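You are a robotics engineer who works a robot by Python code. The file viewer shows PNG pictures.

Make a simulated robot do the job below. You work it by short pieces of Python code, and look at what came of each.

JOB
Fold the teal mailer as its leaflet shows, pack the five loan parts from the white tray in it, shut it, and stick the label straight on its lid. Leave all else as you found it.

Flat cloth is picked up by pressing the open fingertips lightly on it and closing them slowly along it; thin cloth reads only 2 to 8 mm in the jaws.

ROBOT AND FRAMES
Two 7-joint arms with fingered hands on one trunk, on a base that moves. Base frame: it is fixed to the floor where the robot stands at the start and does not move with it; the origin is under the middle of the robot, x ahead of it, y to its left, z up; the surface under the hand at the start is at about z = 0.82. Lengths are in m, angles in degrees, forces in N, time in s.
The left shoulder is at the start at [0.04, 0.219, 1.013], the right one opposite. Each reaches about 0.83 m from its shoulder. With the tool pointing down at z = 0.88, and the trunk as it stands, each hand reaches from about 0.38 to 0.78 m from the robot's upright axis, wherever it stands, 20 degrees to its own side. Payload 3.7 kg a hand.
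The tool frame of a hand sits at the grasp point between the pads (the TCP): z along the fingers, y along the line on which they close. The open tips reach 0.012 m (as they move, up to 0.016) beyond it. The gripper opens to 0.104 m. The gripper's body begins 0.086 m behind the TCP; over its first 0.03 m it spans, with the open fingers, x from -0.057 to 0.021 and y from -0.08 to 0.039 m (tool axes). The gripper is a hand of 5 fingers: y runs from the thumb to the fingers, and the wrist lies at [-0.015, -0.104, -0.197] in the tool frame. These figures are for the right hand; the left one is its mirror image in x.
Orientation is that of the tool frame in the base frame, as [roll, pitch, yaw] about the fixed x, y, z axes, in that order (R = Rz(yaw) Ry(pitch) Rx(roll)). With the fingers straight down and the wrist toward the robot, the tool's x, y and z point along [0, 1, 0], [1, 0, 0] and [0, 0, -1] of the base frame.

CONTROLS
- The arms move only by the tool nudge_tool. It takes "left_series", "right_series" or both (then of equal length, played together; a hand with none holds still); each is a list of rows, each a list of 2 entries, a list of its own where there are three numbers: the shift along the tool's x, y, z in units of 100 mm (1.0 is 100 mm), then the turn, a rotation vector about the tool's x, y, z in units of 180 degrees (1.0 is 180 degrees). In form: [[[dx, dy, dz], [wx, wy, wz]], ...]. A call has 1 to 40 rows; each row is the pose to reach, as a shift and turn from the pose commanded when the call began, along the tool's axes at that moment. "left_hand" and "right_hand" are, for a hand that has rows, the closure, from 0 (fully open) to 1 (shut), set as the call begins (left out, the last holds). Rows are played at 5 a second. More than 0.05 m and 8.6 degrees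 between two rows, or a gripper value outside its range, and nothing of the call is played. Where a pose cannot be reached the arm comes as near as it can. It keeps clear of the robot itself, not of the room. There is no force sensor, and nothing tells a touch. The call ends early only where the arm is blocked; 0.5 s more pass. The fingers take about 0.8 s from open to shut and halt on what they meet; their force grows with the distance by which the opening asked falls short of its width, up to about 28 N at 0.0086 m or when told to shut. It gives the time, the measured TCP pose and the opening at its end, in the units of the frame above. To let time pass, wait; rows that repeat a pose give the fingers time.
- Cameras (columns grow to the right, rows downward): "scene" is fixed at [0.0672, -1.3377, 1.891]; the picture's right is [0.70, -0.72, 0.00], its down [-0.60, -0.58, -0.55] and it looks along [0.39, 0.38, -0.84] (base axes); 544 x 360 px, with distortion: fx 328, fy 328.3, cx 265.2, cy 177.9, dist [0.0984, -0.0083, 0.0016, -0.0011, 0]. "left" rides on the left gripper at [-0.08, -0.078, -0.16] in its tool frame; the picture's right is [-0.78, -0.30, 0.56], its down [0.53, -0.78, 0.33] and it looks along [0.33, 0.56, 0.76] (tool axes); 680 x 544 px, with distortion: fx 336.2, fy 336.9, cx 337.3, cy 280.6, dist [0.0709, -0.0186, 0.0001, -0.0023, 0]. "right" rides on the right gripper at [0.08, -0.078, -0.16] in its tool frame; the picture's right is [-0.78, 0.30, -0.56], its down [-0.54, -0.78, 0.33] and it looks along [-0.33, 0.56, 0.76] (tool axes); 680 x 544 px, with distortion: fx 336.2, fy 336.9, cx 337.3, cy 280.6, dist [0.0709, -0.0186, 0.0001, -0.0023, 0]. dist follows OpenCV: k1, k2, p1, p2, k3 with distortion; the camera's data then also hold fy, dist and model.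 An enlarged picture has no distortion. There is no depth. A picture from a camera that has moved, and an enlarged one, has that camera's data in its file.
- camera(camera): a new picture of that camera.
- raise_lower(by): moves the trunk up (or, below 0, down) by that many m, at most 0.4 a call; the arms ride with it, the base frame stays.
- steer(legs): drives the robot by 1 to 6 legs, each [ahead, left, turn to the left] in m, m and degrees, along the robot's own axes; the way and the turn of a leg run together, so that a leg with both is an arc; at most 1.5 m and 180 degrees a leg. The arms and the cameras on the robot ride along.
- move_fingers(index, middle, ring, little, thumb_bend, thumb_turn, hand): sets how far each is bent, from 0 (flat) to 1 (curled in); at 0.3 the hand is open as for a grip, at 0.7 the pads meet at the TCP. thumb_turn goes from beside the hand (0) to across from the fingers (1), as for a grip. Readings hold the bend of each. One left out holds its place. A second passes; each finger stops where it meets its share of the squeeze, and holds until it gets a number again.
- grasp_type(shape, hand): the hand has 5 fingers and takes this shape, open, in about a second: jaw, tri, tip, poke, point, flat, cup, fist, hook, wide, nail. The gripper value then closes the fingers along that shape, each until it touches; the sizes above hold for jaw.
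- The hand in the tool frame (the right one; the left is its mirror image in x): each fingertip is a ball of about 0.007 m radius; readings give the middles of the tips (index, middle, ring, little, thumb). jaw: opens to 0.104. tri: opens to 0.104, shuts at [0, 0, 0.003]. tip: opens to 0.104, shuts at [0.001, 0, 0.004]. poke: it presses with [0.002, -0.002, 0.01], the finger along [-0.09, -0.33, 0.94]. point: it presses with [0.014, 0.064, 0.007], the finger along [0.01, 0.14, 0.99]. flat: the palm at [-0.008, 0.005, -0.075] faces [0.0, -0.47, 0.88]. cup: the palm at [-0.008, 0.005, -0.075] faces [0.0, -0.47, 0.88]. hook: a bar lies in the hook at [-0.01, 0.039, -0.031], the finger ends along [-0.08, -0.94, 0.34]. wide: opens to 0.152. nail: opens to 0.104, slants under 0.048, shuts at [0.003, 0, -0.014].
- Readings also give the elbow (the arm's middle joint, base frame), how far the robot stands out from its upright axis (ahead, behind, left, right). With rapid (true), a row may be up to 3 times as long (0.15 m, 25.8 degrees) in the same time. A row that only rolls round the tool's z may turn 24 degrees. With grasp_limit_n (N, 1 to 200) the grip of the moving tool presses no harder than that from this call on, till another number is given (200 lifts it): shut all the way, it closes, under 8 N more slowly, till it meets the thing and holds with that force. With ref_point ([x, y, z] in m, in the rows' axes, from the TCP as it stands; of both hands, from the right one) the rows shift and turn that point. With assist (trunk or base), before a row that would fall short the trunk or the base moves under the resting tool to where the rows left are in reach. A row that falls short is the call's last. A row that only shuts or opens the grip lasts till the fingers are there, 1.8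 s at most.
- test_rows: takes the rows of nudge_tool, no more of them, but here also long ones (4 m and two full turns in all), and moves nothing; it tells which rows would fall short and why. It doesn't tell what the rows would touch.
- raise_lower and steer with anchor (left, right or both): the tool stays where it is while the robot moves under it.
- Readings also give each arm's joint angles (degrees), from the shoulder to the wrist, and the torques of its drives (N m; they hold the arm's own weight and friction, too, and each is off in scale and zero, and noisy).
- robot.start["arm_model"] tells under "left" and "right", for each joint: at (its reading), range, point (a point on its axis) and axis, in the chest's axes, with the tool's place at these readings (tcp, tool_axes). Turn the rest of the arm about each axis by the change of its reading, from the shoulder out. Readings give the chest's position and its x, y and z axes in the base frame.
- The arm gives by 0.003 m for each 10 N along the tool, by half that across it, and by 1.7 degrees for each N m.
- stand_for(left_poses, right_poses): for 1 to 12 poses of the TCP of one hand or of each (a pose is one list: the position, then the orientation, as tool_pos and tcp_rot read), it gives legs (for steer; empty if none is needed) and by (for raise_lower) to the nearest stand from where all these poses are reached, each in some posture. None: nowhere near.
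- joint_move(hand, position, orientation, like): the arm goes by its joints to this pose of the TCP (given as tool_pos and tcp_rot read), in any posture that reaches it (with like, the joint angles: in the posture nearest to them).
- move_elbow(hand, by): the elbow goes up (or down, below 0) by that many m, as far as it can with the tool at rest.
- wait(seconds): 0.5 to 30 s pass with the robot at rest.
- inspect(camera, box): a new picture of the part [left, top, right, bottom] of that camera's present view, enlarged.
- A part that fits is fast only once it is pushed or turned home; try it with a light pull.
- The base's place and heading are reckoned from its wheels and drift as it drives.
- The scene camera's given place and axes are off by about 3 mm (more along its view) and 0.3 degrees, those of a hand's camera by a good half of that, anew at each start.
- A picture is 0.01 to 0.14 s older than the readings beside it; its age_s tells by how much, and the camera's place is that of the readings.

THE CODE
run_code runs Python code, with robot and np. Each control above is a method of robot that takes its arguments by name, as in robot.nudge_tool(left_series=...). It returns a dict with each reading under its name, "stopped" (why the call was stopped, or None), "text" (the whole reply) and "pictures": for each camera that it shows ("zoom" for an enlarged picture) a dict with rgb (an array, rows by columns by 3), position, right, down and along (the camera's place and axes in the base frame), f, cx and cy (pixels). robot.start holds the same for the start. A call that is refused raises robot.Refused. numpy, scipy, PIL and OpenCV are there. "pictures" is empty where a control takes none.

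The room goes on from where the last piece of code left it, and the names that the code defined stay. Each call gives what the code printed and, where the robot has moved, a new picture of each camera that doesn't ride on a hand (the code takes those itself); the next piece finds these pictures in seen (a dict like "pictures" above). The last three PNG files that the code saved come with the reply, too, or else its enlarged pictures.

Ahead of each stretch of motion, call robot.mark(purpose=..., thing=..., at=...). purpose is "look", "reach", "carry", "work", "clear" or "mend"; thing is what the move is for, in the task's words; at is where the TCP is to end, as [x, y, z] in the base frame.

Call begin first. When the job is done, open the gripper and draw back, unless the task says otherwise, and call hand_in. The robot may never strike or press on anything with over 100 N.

Request:
begin()

```text
The code runs in /workdir/runs/start0.
clock: 0.0
left_tool_pos: [0.4869, -0.0188, 1.042]
left_tcp_rot: [-179.9, -0.1, 90.0]
left_finger_gap: 0.1035
left_shape: jaw
left_bend: [0.3, 0.3, 0.3, 0.3, 0.3, 0.97]
left_fingertips: [[-0.0055, 0.0579, 0.0027], [0.0102, 0.0591, 0.0038], [0.0279, 0.0598, -0.0005], [0.0433, 0.0568, -0.019], [0.0002, -0.059, 0.002]]
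left_joint angles: [98.8, 6.4, -56.6, 88.2, 57.7, -115.2, 66.0]
left_joint torques: [22.84, 0.4, 6.88, -0.79, -0.59, 0.53, 0.12]
left_elbow: [0.3494, 0.2368, 1.0716]
right_tool_pos: [0.356, -0.4768, 0.9983]
right_tcp_rot: [-179.9, -0.1, 90.0]
right_finger_gap: 0.1037
right_shape: jaw
right_bend: [0.3, 0.3, 0.3, 0.3, 0.3, 0.97]
right_fingertips: [[0.0066, 0.058, 0.003], [-0.0108, 0.0589, 0.004], [-0.0271, 0.059, 0.0001], [-0.0429, 0.0571, -0.019], [0.0003, -0.0589, 0.0022]]
right_joint angles: [12.6, 80.3, 35.7, 108.4, 84.9, -103.2, 12.9]
right_joint torques: [5.66, 12.88, 4.57, -0.61, 0.06, 0.69, -0.2]
right_elbow: [0.0666, -0.5348, 0.9767]
trunk travel left (down, up): [-0.25, 0.221]
robot x, y, heading: [0.0015, 0.0027, 0.2]
stands out: [0.564, 0.419, 0.305, 0.598]
chest position: [0.0022, -0.0015, 1.0122]
chest axes: [[1.0, 0.0, -0.0009], [0.0, 1.0, 0.0023], [0.0009, -0.0023, 1.0]]
at 0 s; pictures: scene
```

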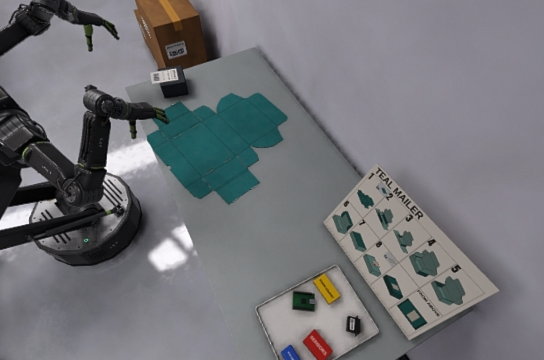

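```python
from PIL import Image
import json
print(robot.start.keys())
def save(p,name):
    Image.fromarray(np.asarray(p['rgb']).astype('uint8')).save(name)
r=robot.inspect(camera='scene',box=[315,155,505,345]); save(r['pictures']['zoom'],'leaf.png')
print(r['pictures']['zoom']['rgb'].shape)
r=robot.inspect(camera='scene',box=[130,55,300,215]); save(r['pictures']['zoom'],'mailer.png')
r=robot.inspect(camera='scene',box=[245,255,390,360]); save(r['pictures']['zoom'],'tray.png')
print(robot.start['arm_model'])
print({k:v for k,v in robot.start['pictures']['scene'].items() if k!='rgb'})
```

```text
dict_keys(['stopped', 'text', 'clock', 'left_tool_pos', 'left_tcp_rot', 'left_finger_gap', 'left_shape', 'left_bend', 'left_fingertips', 'left_joint angles', 'left_joint torques', 'left_elbow', 'right_tool_pos', 'right_tcp_rot', 'right_finger_gap', 'right_shape', 'right_bend', 'right_fingertips', 'right_joint angles', 'right_joint torques', 'right_elbow', 'trunk travel left (down, up)', 'robot x, y, heading', 'stands out', 'chest position', 'chest axes', 'pictures', 'arm_model'])
(358, 544, 3)
{'left': {'at': [98.79, 6.36, -56.6, 88.18, 57.71, -115.18, 65.95], 'range': [[-66.0, 170.0], [-23.0, 147.0], [-147.0, 147.0], [2.0, 144.0], [-164.0, 164.0], [-115.0, 115.0], [-172.0, 172.0]], 'point': [[0.0391, 0.1529, 0.0003], [0.0391, 0.2214, 0.0001], [0.1326, 0.232, 0.0146], [0.3508, 0.2401, 0.0597], [0.3739, 0.1656, 0.1153], [0.3815, 0.0014, 0.2277], [0.4146, 0.0013, 0.1838]], 'axis': [[0.0, -1.0, 0.0023], [-0.1536, 0.0023, 0.9881], [-0.9821, -0.1111, -0.1524], [0.1885, -0.549, -0.8143], [-0.038, 0.8245, -0.5646], [-0.7289, -0.4093, -0.5488], [-0.6025, 0.0028, 0.7981]], 'slides': [False, False, False, False, False, False, False], 'tcp': [0.4861, -0.0142, 0.0306], 'tool_axes': [[0.0001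, 1.0, -0.0035], [1.0, -0.0001, 0.0008], [0.0008, -0.0035, -1.0]]}, 'right': {'at': [12.64, 80.33, 35.75, 108.4, 84.93, -103.22, 12.89], 'range': [[-66.0, 170.0], [-23.0, 147.0], [-147.0, 147.0], [2.0, 144.0], [-164.0, 164.0], [-115.0, 115.0], [-172.0, 172.0]], 'point': [[0.0391, -0.1483, 0.001], [0.0391, -0.2168, 0.0011], [0.0426, -0.3107, -0.0143], [0.0641, -0.5316, -0.0354], [0.1271, -0.5303, 0.0369], [0.2504, -0.4865, 0.1869], [0.2836, -0.4867, 0.143]], 'axis': [[0.0, -1.0, 0.0023], [-0.9756, -0.0005, -0.2197], [0.0369, -0.9862, -0.1617], [-0.7457, -0.1349, 0.6525], [0.6196, 0.2198, 0.7535], [0.1782, -0.9743, 0.1377], [0.6025, -0.0026, -0.7981]], 'slides': [False, False, False, False, False, False, False], 'tcp': [0.3551, -0.4722, -0.0103], 'tool_axes': [[-0.0001, 1.0, -0.0034], [1.0, 0.0001, 0.0009], [0.0009, -0.0034, -1.0]]}}
{'position': array([ 0.0672, -1.3377,  1.891 ]), 'right': array([ 0.6977, -0.7164,  0.    ]), 'down': array([-0.5997, -0.584 , -0.5471]), 'along': array([ 0.3919,  0.3817, -0.8371]), 'f': 328.0, 'cx': 265.2, 'cy': 177.9, 'fy': 328.3, 'dist': array([ 0.0984, -0.0083,  0.0016, -0.0011,  0.    ]), 'model': 'radial', 'age_s': 0.111}
at 0 s; pictures: leaf.png, mailer.png, tray.png
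```

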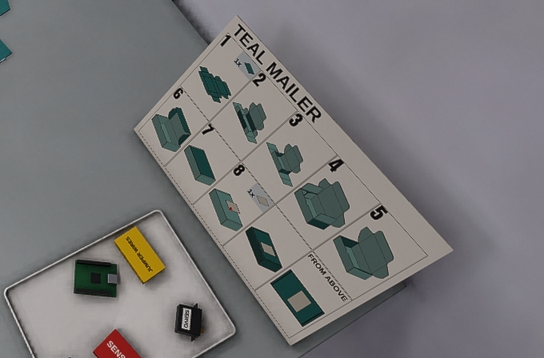

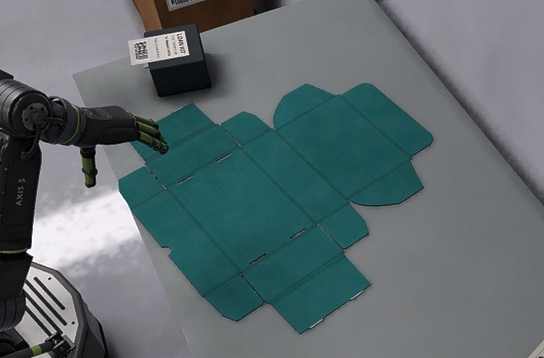

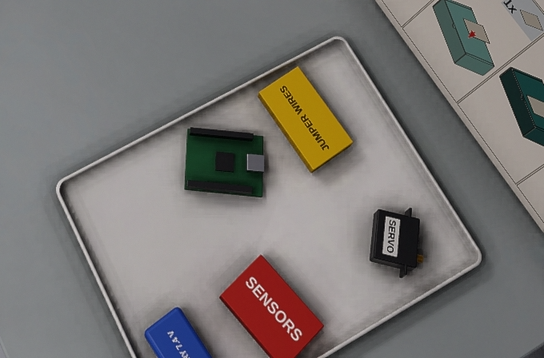

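```python
import cv2
def zoom(cam,box,name=None,up=1):
    r=robot.inspect(camera=cam,box=list(box)); p=r['pictures']['zoom']
    if name:
        im=Image.fromarray(np.asarray(p['rgb']).astype('uint8'))
        if up!=1: im=im.resize((int(im.width*up),int(im.height*up)),Image.LANCZOS)
        im.save(name)
    return p
def ray(p,uv):
    uv=np.array(uv,float).reshape(-1,2)
    K=np.array([[p['f'],0,p['cx']],[0,p.get('fy',p['f']),p['cy']],[0,0,1]])
    d=p.get('dist',None)
    if d is not None:
        n=cv2.undistortPoints(uv.reshape(-1,1,2),K,np.array(d,float)).reshape(-1,2)
    else:
        n=(uv-[K[0,2],K[1,2]])/[K[0,0],K[1,1]]
    R=np.array([p['right'],p['down'],p['along']])
    v=np.c_[n,np.ones(len(n))]@R
    return v/np.linalg.norm(v,axis=1,keepdims=True)
def onz(p,uv,z):
    v=ray(p,uv); o=np.array(p['position'])
    return o+v*((z-o[2])/v[:,2])[:,None]
def proj(p,X):
    X=np.array(X,float).reshape(-1,3)
    R=np.array([p['right'],p['down'],p['along']])
    c=(X-np.array(p['position']))@R.T
    n=c[:,:2]/c[:,2:]
    d=p.get('dist',None)
    if d is not None:
        k1,k2,p1,p2,k3=d; x,y=n[:,0],n[:,1]; r2=x*x+y*y
        f=1+k1*r2+k2*r2**2+k3*r2**3
        n=np.c_[x*f+2*p1*x*y+p2*(r2+2*x*x), y*f+p1*(r2+2*y*y)+2*p2*x*y]
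    return n*[p['f'],p.get('fy',p['f'])]+[p['cx'],p['cy']]
sc=robot.start['pictures']['scene']
# mosaic of leaflet at 6x
def mosaic(cam,boxes): return [zoom(cam,b) for b in boxes]
boxes=[[x,y,x+90,y+60] for x in (315,365,415) for y in (155,200,245,290)]
Z=mosaic('scene',boxes)
print({k:v for k,v in Z[0].items() if k!='rgb'})
l=robot.camera(camera='left')['pictures']['left']; r_=robot.camera(camera='right')['pictures']['right']
save(l,'l.png'); save(r_,'r.png')
def warp(ps,O,U,V,W,H):
    uu,vv=np.meshgrid(np.arange(W),np.arange(H))
    X=np.array(O)+uu[...,None]*np.array(U)+vv[...,None]*np.array(V)
    out=np.zeros((H,W,3)); wt=np.zeros((H,W))
    for p in ps:
        q=proj(p,X.reshape(-1,3)).reshape(H,W,2).astype('float32')
        im=np.asarray(p['rgb']).astype('uint8'); h,w=im.shape[:2]
        m=np.clip(np.minimum(np.minimum(q[...,0],w-1-q[...,0]),np.minimum(q[...,1],h-1-q[...,1])),0,30)
        out+=cv2.remap(im,q[...,0],q[...,1],cv2.INTER_CUBIC)*m[...,None]; wt+=m
    return (out/np.maximum(wt,1e-6)[...,None]).clip(0,255).astype('uint8')
# leaflet corners
cs=np.array([[377,165],[498.5,290],[410,340],[323,222]],float)
v=ray(sc,cs); 
# parallelogram solve
A=np.c_[-v[1],v[2],-v[3]]; s=np.linalg.solve(A,-v[0]); 
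P=np.array([v[0],s[0]*v[1],s[1]*v[2],s[2]*v[3]])
k=(0.82-sc['position'][2])/P[2][2]; P=sc['position']+P*k; print(P)
w=np.linalg.norm(P[1]-P[0]);h=np.linalg.norm(P[3]-P[0]);print(w,h)
W=1500;H=int(W*h/w)
Image.fromarray(warp(Z,P[0],(P[1]-P[0])/W,(P[3]-P[0])/H,W,H)).save('leafrect.png')
```

```text
{'position': array([ 0.0672, -1.3377,  1.891 ]), 'right': array([ 0.6977, -0.7164,  0.    ]), 'down': array([-0.5997, -0.584 , -0.5471]), 'along': array([ 0.3919,  0.3817, -0.8371]), 'f': 1968.3, 'cx': -289.9, 'cy': 136.9, 'age_s': 0.111}
[[ 0.7354152  -1.1705932   1.05343529]
 [ 0.61572288 -1.57679923  1.06050753]
 [ 0.46175808 -1.5330821   0.82      ]
 [ 0.5814504  -1.12687607  0.81292776]]
0.4235322975321159 0.2888948253183571
at 0 s; pictures: l.png, r.png, leafrect.png
```

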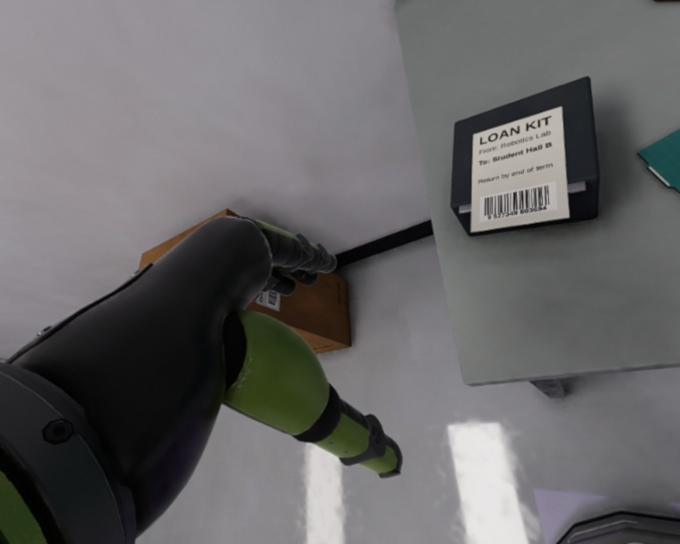

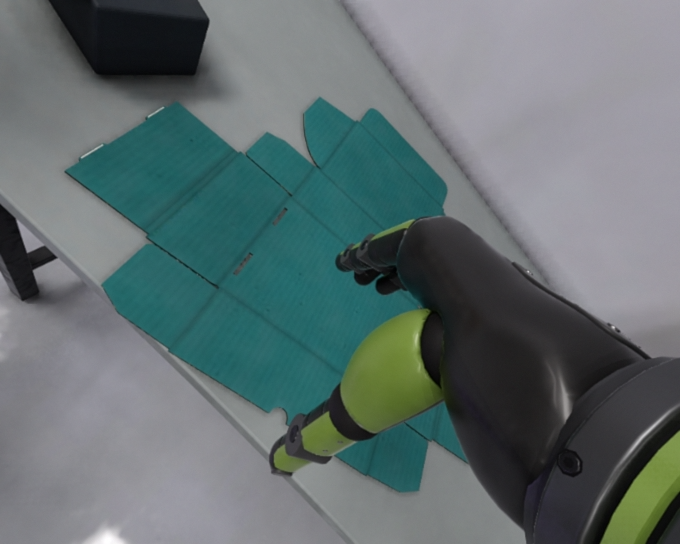

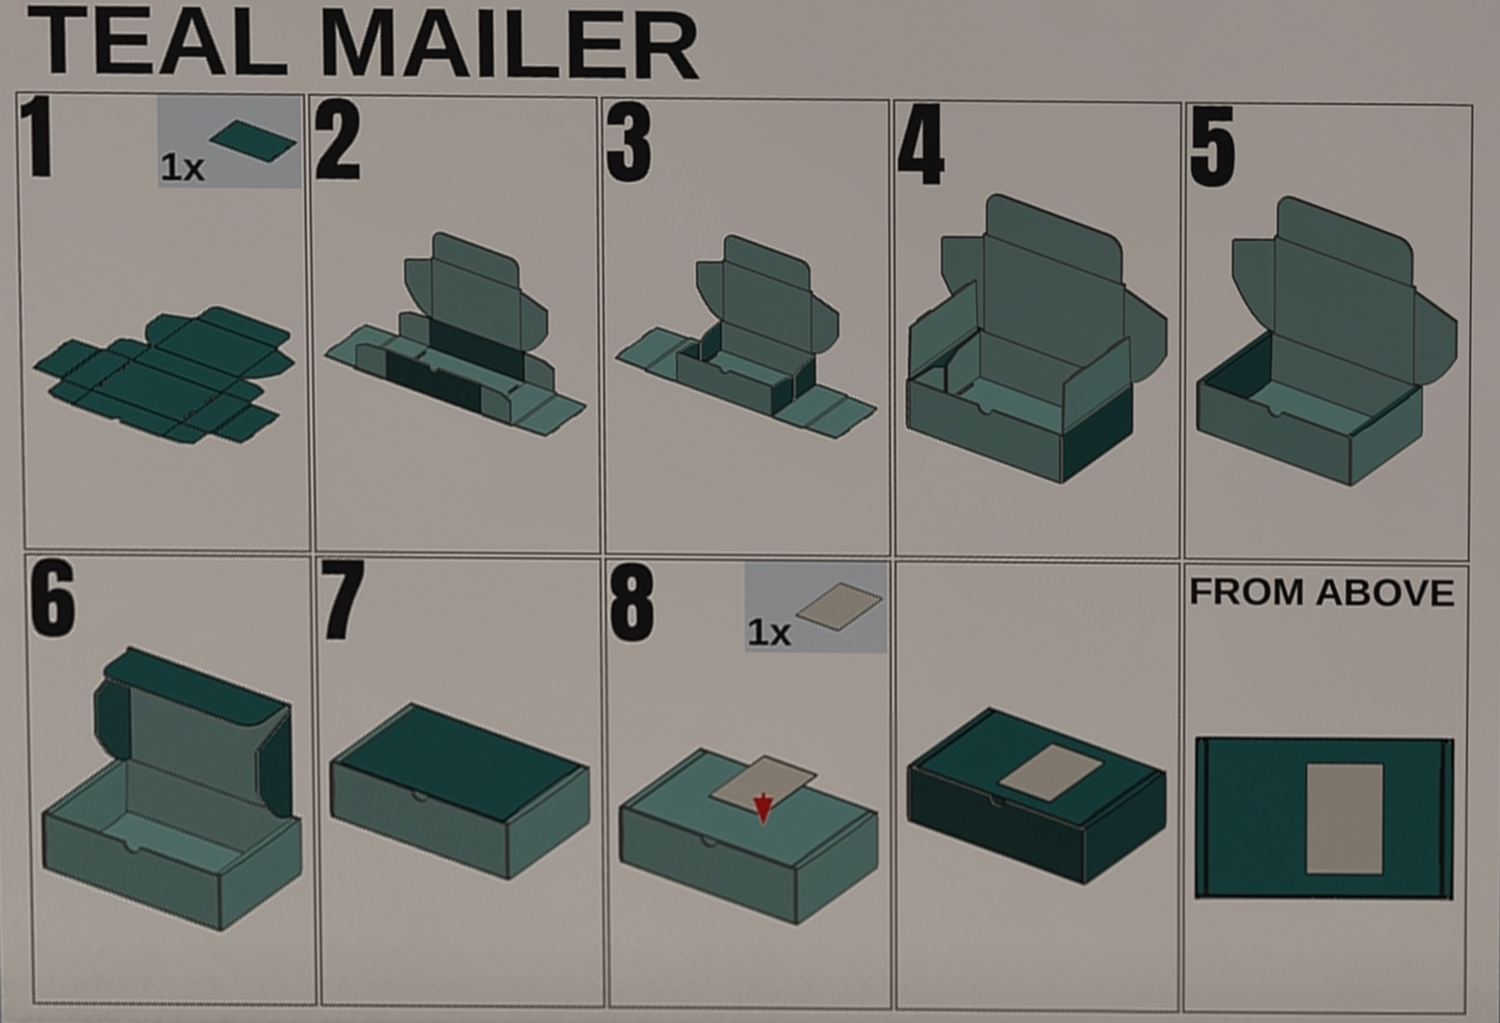

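```python
def topview(ps,x0,x1,y0,y1,z,res=0.0005,name='top.png',grid=0.05):
    # up = +x, right = -y
    W=int((y1-y0)/res);H=int((x1-x0)/res)
    im=warp(ps,[x1,y1,z],[0,-res,0],[-res,0,0],W,H).copy()
    if grid:
        for x in np.arange(np.ceil(x0/grid)*grid,x1,grid):
            v=int(round((x1-x)/res)); cv2.line(im,(0,v),(12,v),(255,255,0),1); cv2.putText(im,'%.2f'%x,(14,v+4),0,0.4,(255,255,0),1)
            for y in np.arange(np.ceil(y0/grid)*grid,y1,grid):
                u=int(round((y1-y)/res)); cv2.drawMarker(im,(u,v),(255,255,0),cv2.MARKER_CROSS,5,1)
        for y in np.arange(np.ceil(y0/grid)*grid,y1,grid):
            u=int(round((y1-y)/res)); cv2.putText(im,'%.2f'%y,(u-18,12),0,0.4,(255,255,0),1)
    if name: Image.fromarray(im).save(name)
    return im
Zm=mosaic('scene',[[x,y,x+90,y+60] for x in (120,170,220) for y in (55,100,145,180)])
im=topview(Zm,0.25,0.85,-0.85,-0.05,0.82,0.0005,'top.png')
im=topview([sc],0.1,1.0,-1.7,0.1,0.82,0.0012,'top2.png',0.1)
Zr=mosaic('right',[[x,y,x+226,y+181] for x in (50,200,350) for y in (70,210,350)])
im=topview(Zr,0.25,0.85,-0.85,-0.05,0.82,0.0005,'top3.png')
```

```text
at 0 s; pictures: top.png, top2.png, top3.png
```

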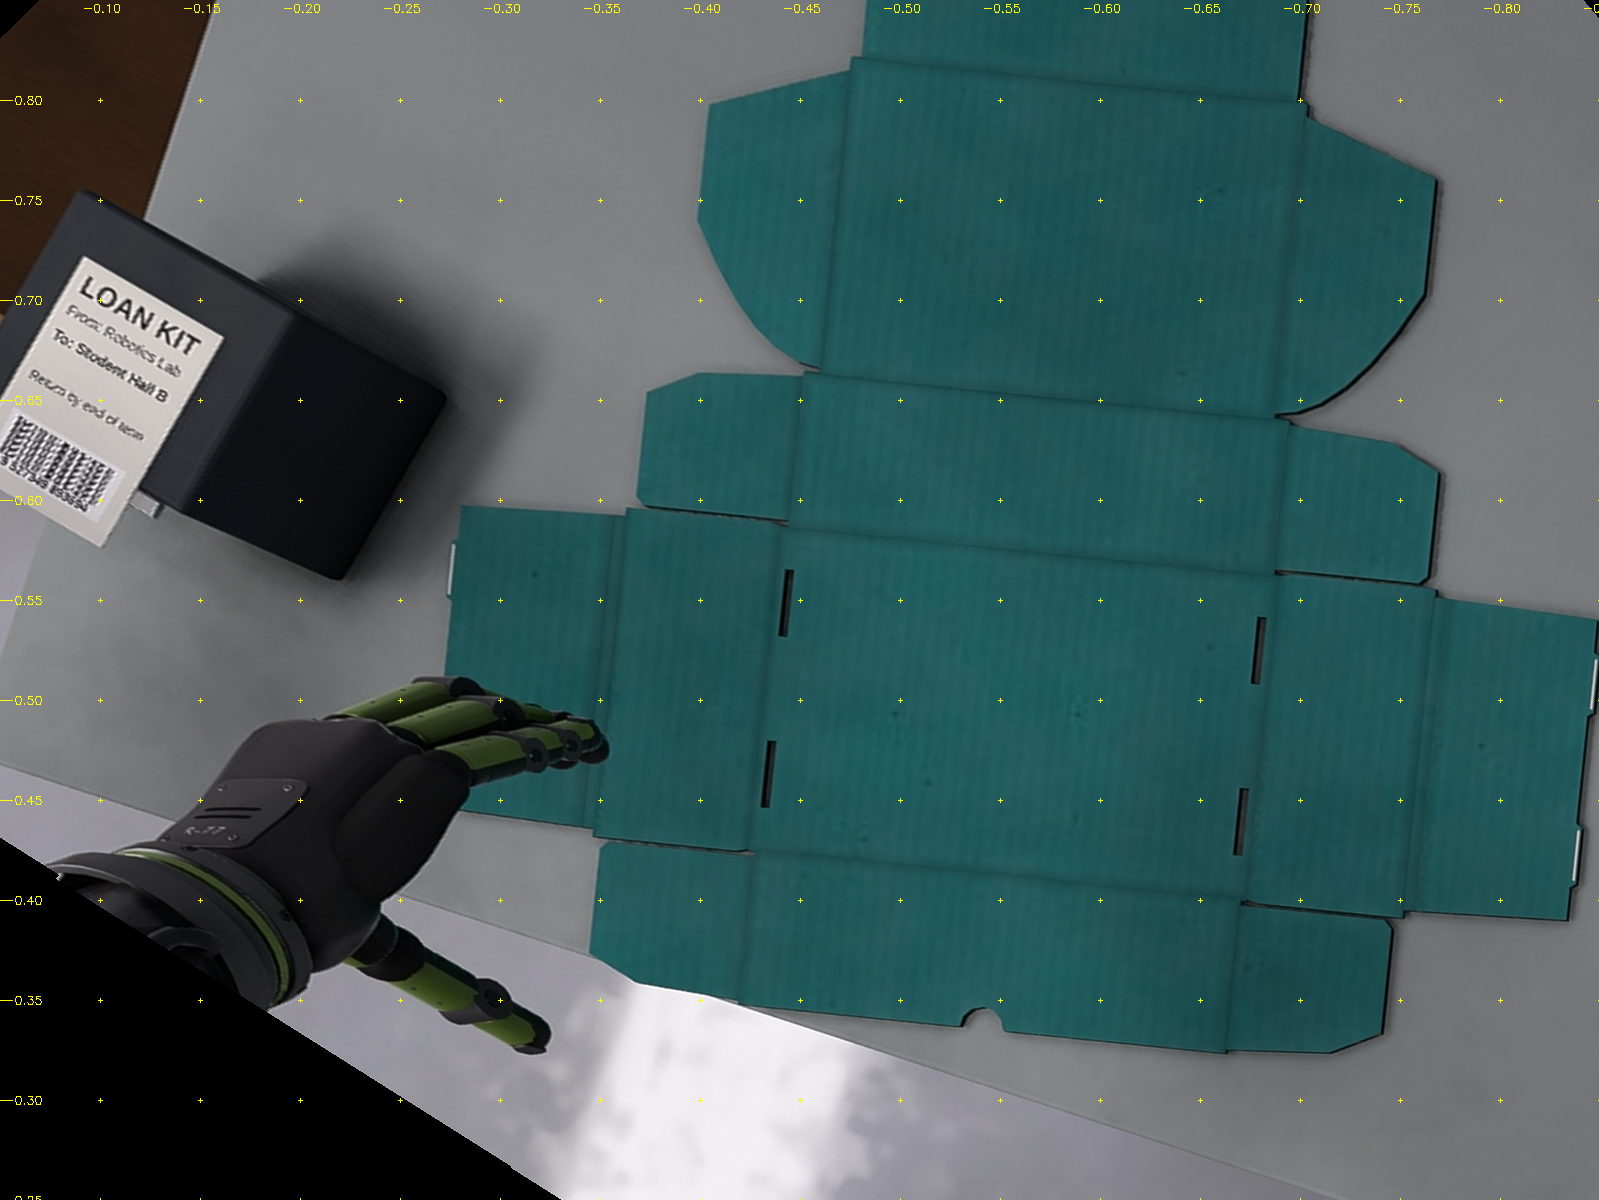

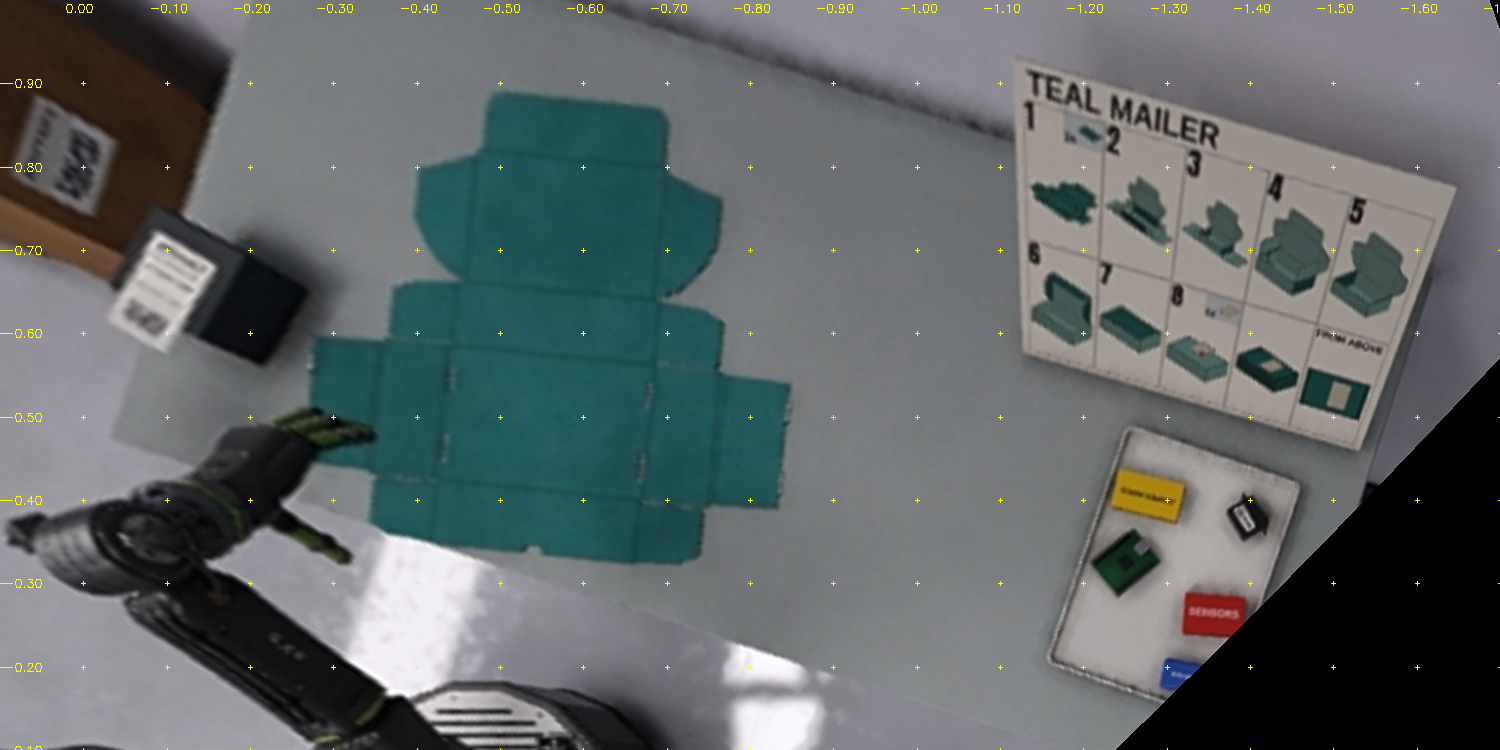

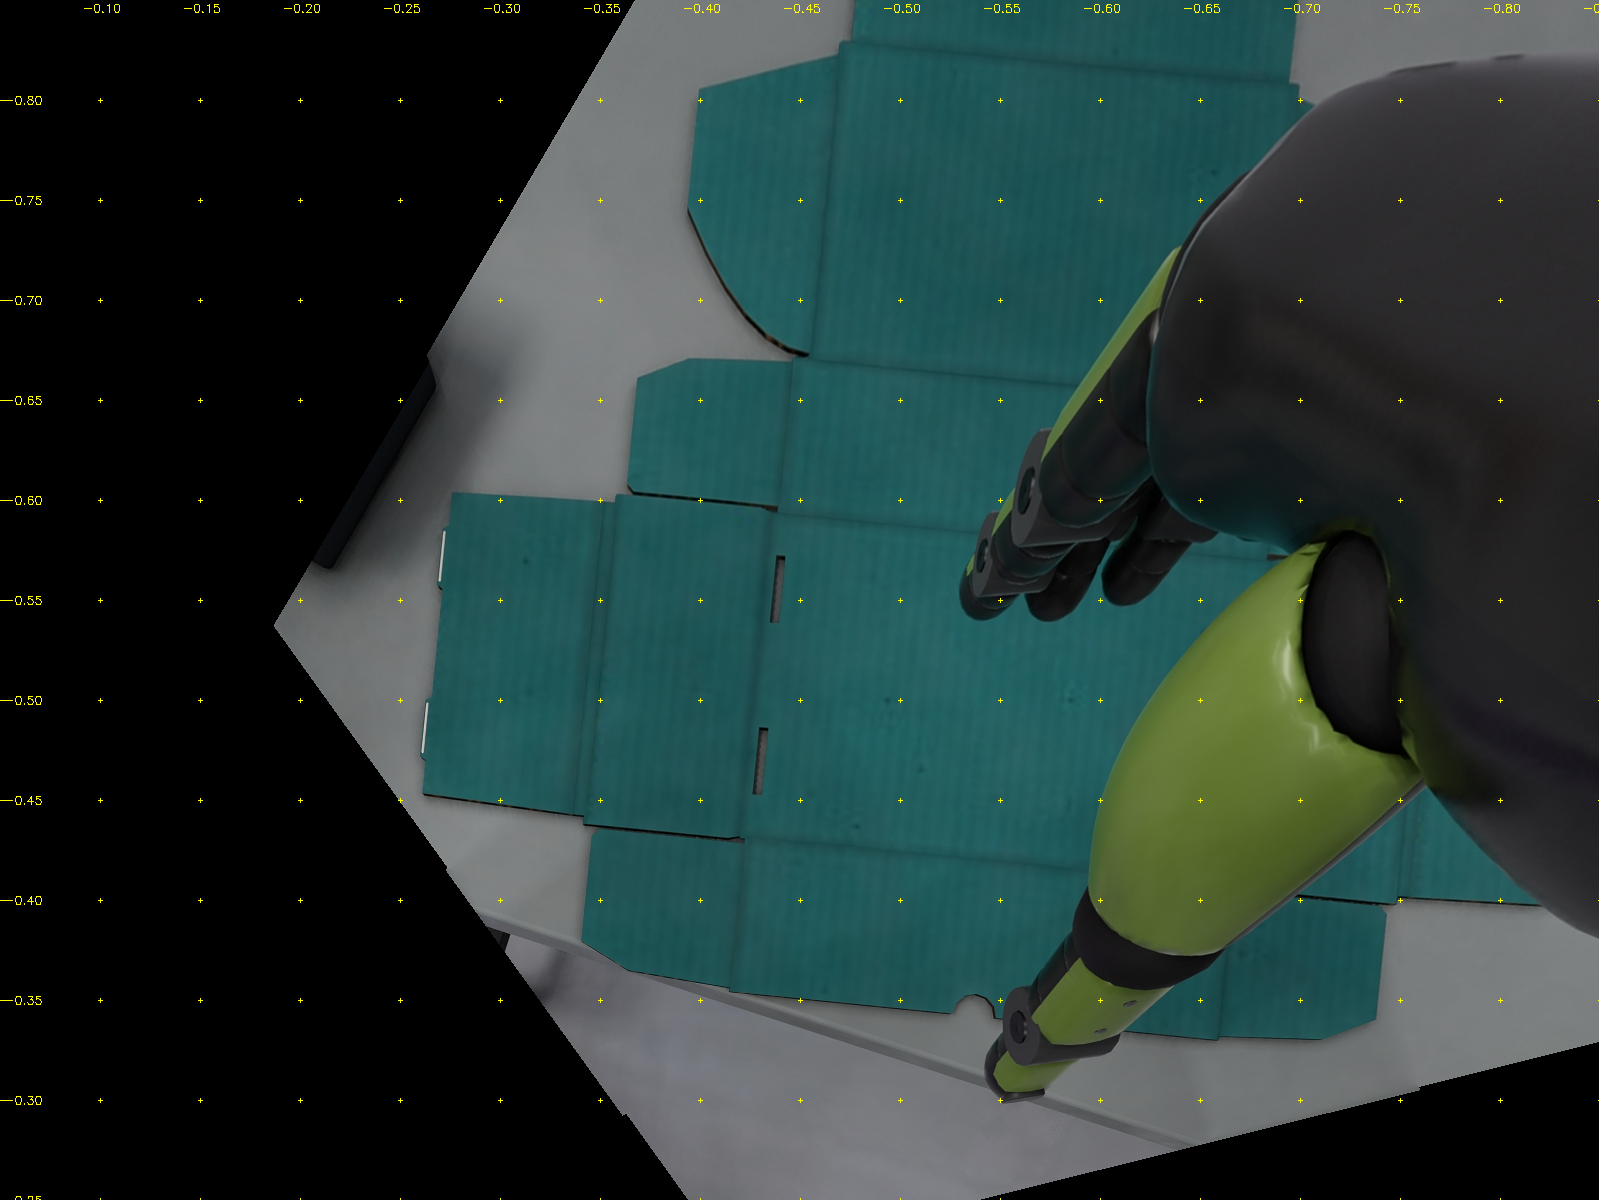

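```python
def tri(obs):
    A=np.zeros((3,3));b=np.zeros(3)
    for p,uv in obs:
        v=ray(p,uv)[0];o=np.array(p['position']);M=np.eye(3)-np.outer(v,v);A+=M;b+=M@o
    X=np.linalg.solve(A,b)
    return X,[float(np.linalg.norm(np.cross(ray(p,uv)[0],X-p['position']))) for p,uv in obs]
def tri2(pa,Xa,pb,Xb):
    A=np.zeros((3,3));b=np.zeros(3);L=[]
    for p,X in ((pa,Xa),(pb,Xb)):
        o=np.array(p['position']);v=np.array(X)-o;v/=np.linalg.norm(v);M=np.eye(3)-np.outer(v,v);A+=M;b+=M@o;L.append((o,v))
    X=np.linalg.solve(A,b); return X,np.linalg.norm(np.cross(L[0][1],X-L[0][0]))
f=lambda u,v:[0.85-v*0.0005,-0.05-u*0.0005,0.82]
prs={'slot1 top':((790,570),(781,556)),'slot2 bot':((765,807),(757,794)),'innerL far':((462,505),(452,492)),'earBL':((647,392),(637,378)),'wingL':((709,104),(699,88)),'lidcorner':((852,57),(840,41)),'earFL':((590,953),(582,941)),'notch':((983,1008),(975,995)),'earFR':((1383,1034),(1376,1020)),'front r':((1227,1052),(1218,1039))}
np.set_printoptions(precision=4,suppress=True,linewidth=160)
for k,(a,b) in prs.items(): print(k,*tri2(sc,f(*a),r_,f(*b)))
print(r_['position'])
zoom('right',[55,90,195,200],'a.png',1.5); zoom('right',[90,250,300,420],'b.png',1.5); zoom('left',[440,60,680,250],'c.png',1.5)
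```

```text
slot1 top [ 0.5688 -0.4414  0.8189] 0.0032756713574206412
slot2 bot [ 0.4505 -0.4291  0.8179] 0.0031789475721965108
innerL far [ 0.6    -0.2781  0.8204] 0.0029165061313795346
earBL [ 0.6572 -0.3699  0.8196] 0.0030863974887828573
wingL [ 0.8011 -0.401   0.8199] 0.0030921578907187872
lidcorner [ 0.8259 -0.4713  0.8186] 0.003411356506378333
earFL [ 0.3776 -0.3406  0.8161] 0.002908534808530761
notch [ 0.3501 -0.5385  0.8166] 0.00309725324318755
earFR [ 0.3371 -0.7398  0.8174] 0.003342586032858572
front r [ 0.328  -0.6611  0.8165] 0.0030499637012214725
[ 0.2777 -0.3962  1.1572]
at 0 s; pictures: a.png, b.png, c.png
```

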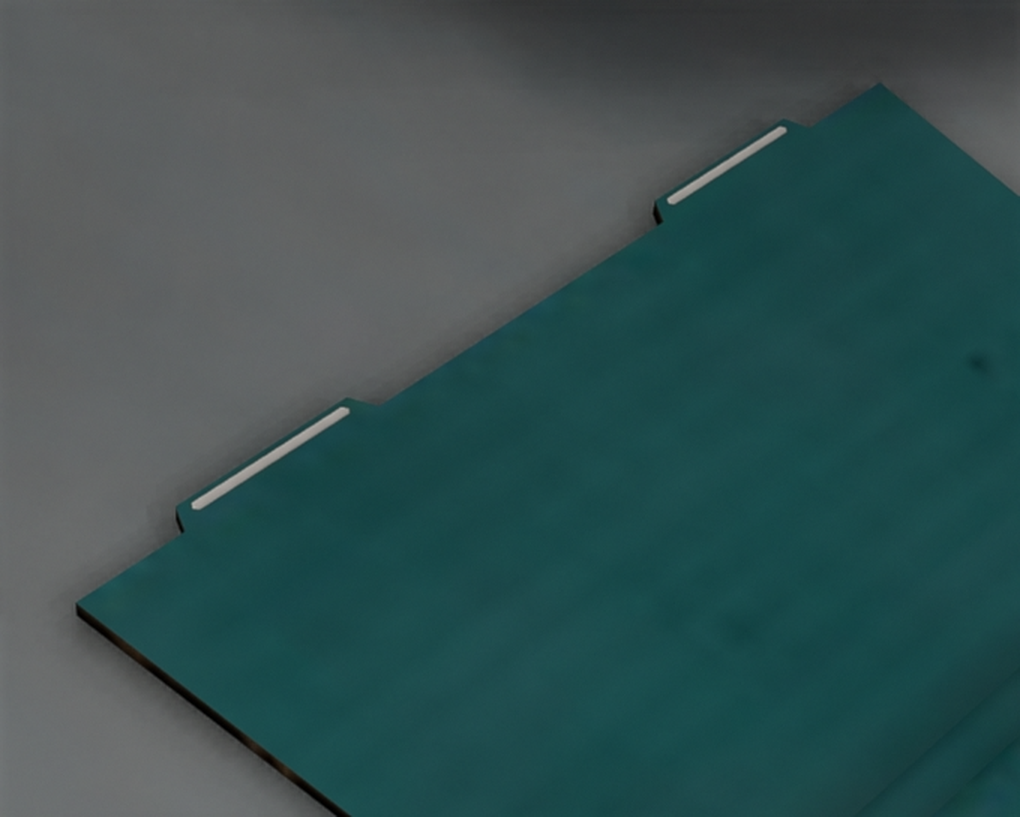

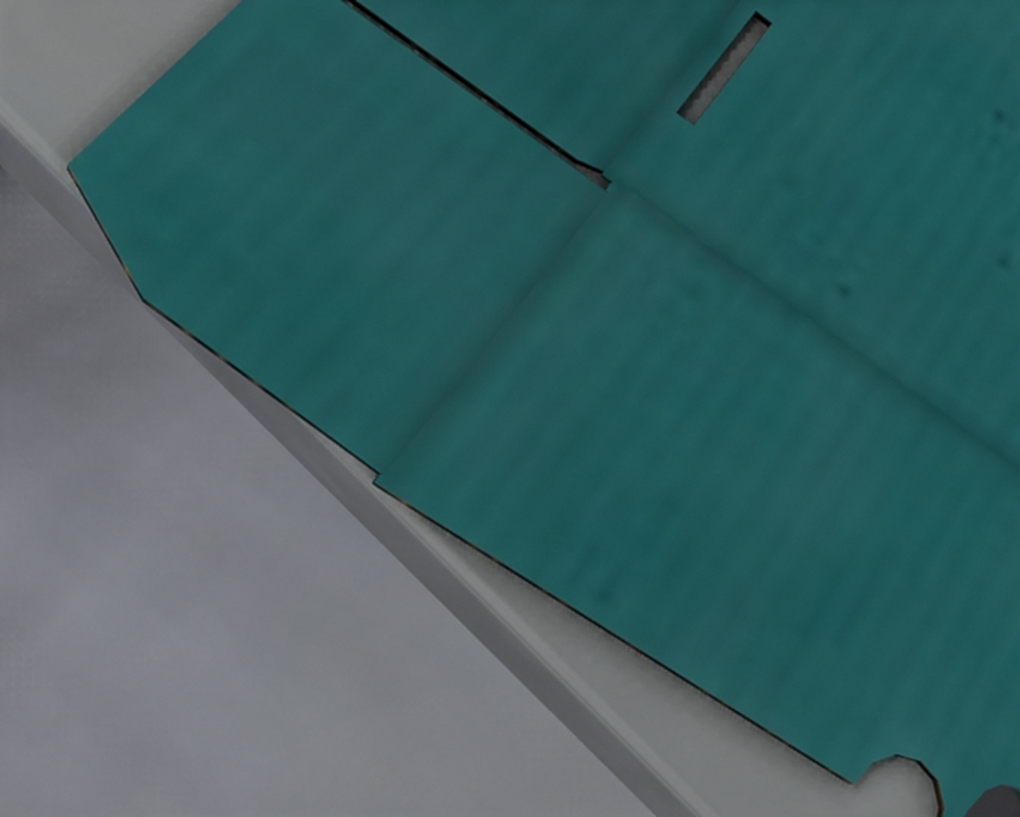

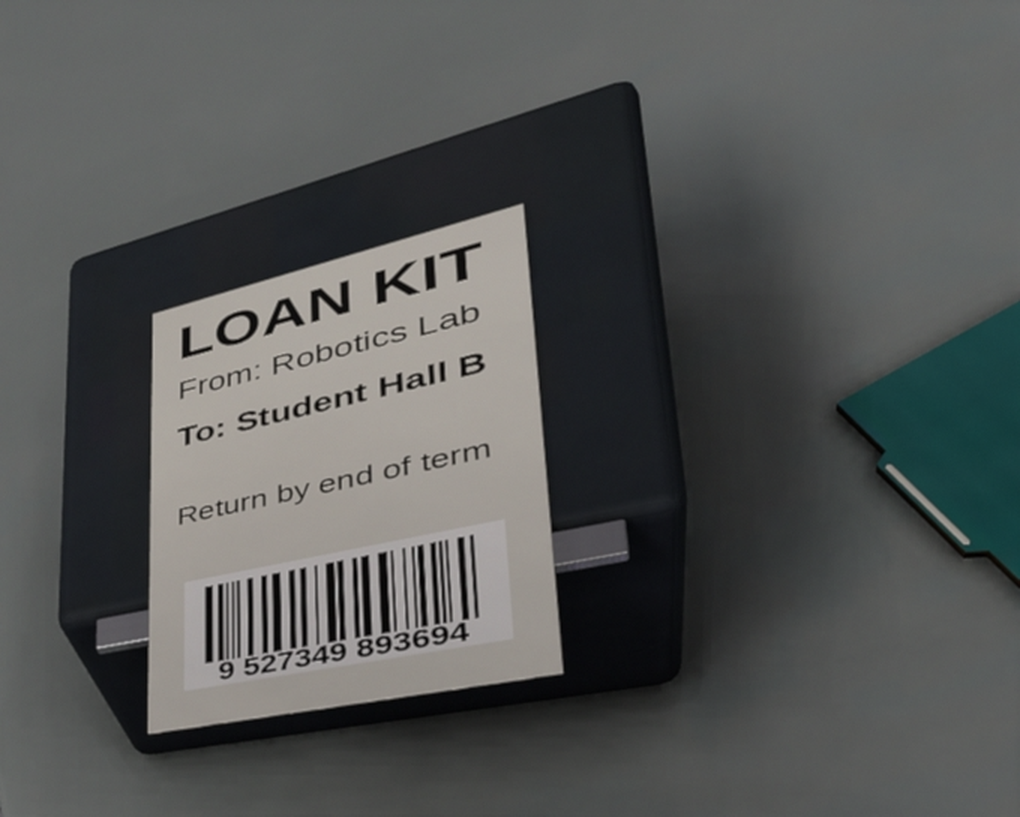

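```python
import time
from scipy.spatial.transform import Rotation as Rot, Slerp
def Rz(d): return Rot.from_euler('z',d,degrees=True).as_matrix()
def Ry(d): return Rot.from_euler('y',d,degrees=True).as_matrix()
def Rx(d): return Rot.from_euler('x',d,degrees=True).as_matrix()
def boxview(ps,C,hd,a0,a1,b0,b1,z,res=0.0004,name='bv.png',grid=0.05,scale_txt=1000):
    R=Rz(hd);W=int((b1-b0)/res);H=int((a1-a0)/res)
    O=np.array([C[0],C[1],z])+R@[a1,b1,0]
    im=warp(ps,O,R@[0,-res,0],R@[-res,0,0],W,H).copy()
    for x in np.arange(np.ceil(a0/grid-1e-6)*grid,a1,grid):
        v=int(round((a1-x)/res)); cv2.putText(im,'%d'%round(x*1000),(2,v+4),0,0.4,(255,255,0),1)
        for y in np.arange(np.ceil(b0/grid-1e-6)*grid,b1,grid):
            u=int(round((b1-y)/res)); cv2.drawMarker(im,(u,v),(255,255,0),cv2.MARKER_CROSS,5,1)
    for y in np.arange(np.ceil(b0/grid-1e-6)*grid,b1,grid):
        u=int(round((b1-y)/res)); cv2.putText(im,'%d'%round(y*1000),(u-14,12),0,0.4,(255,255,0),1)
    if name: Image.fromarray(im).save(name)
    return im
sl=np.array([f(787,603),f(769,774),f(1259,651),f(1241,821)])
Cs=sl.mean(0); d=(sl[0]+sl[1]-sl[2]-sl[3])/2; hd=np.degrees(np.arctan2(-d[0],d[1])); print(Cs,hd,np.linalg.norm(d))
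im=boxview(Zm,Cs,hd,-0.2,0.4,-0.32,0.32,0.82,0.0004,None)
im=np.clip((im.astype(float)-20)*2.0,0,255).astype('uint8'); Image.fromarray(im).save('bv.png')
```

```text
[ 0.4939 -0.557   0.82  ] -5.746647110410362 0.23719203717663045
at 0 s; pictures: bv.png
```

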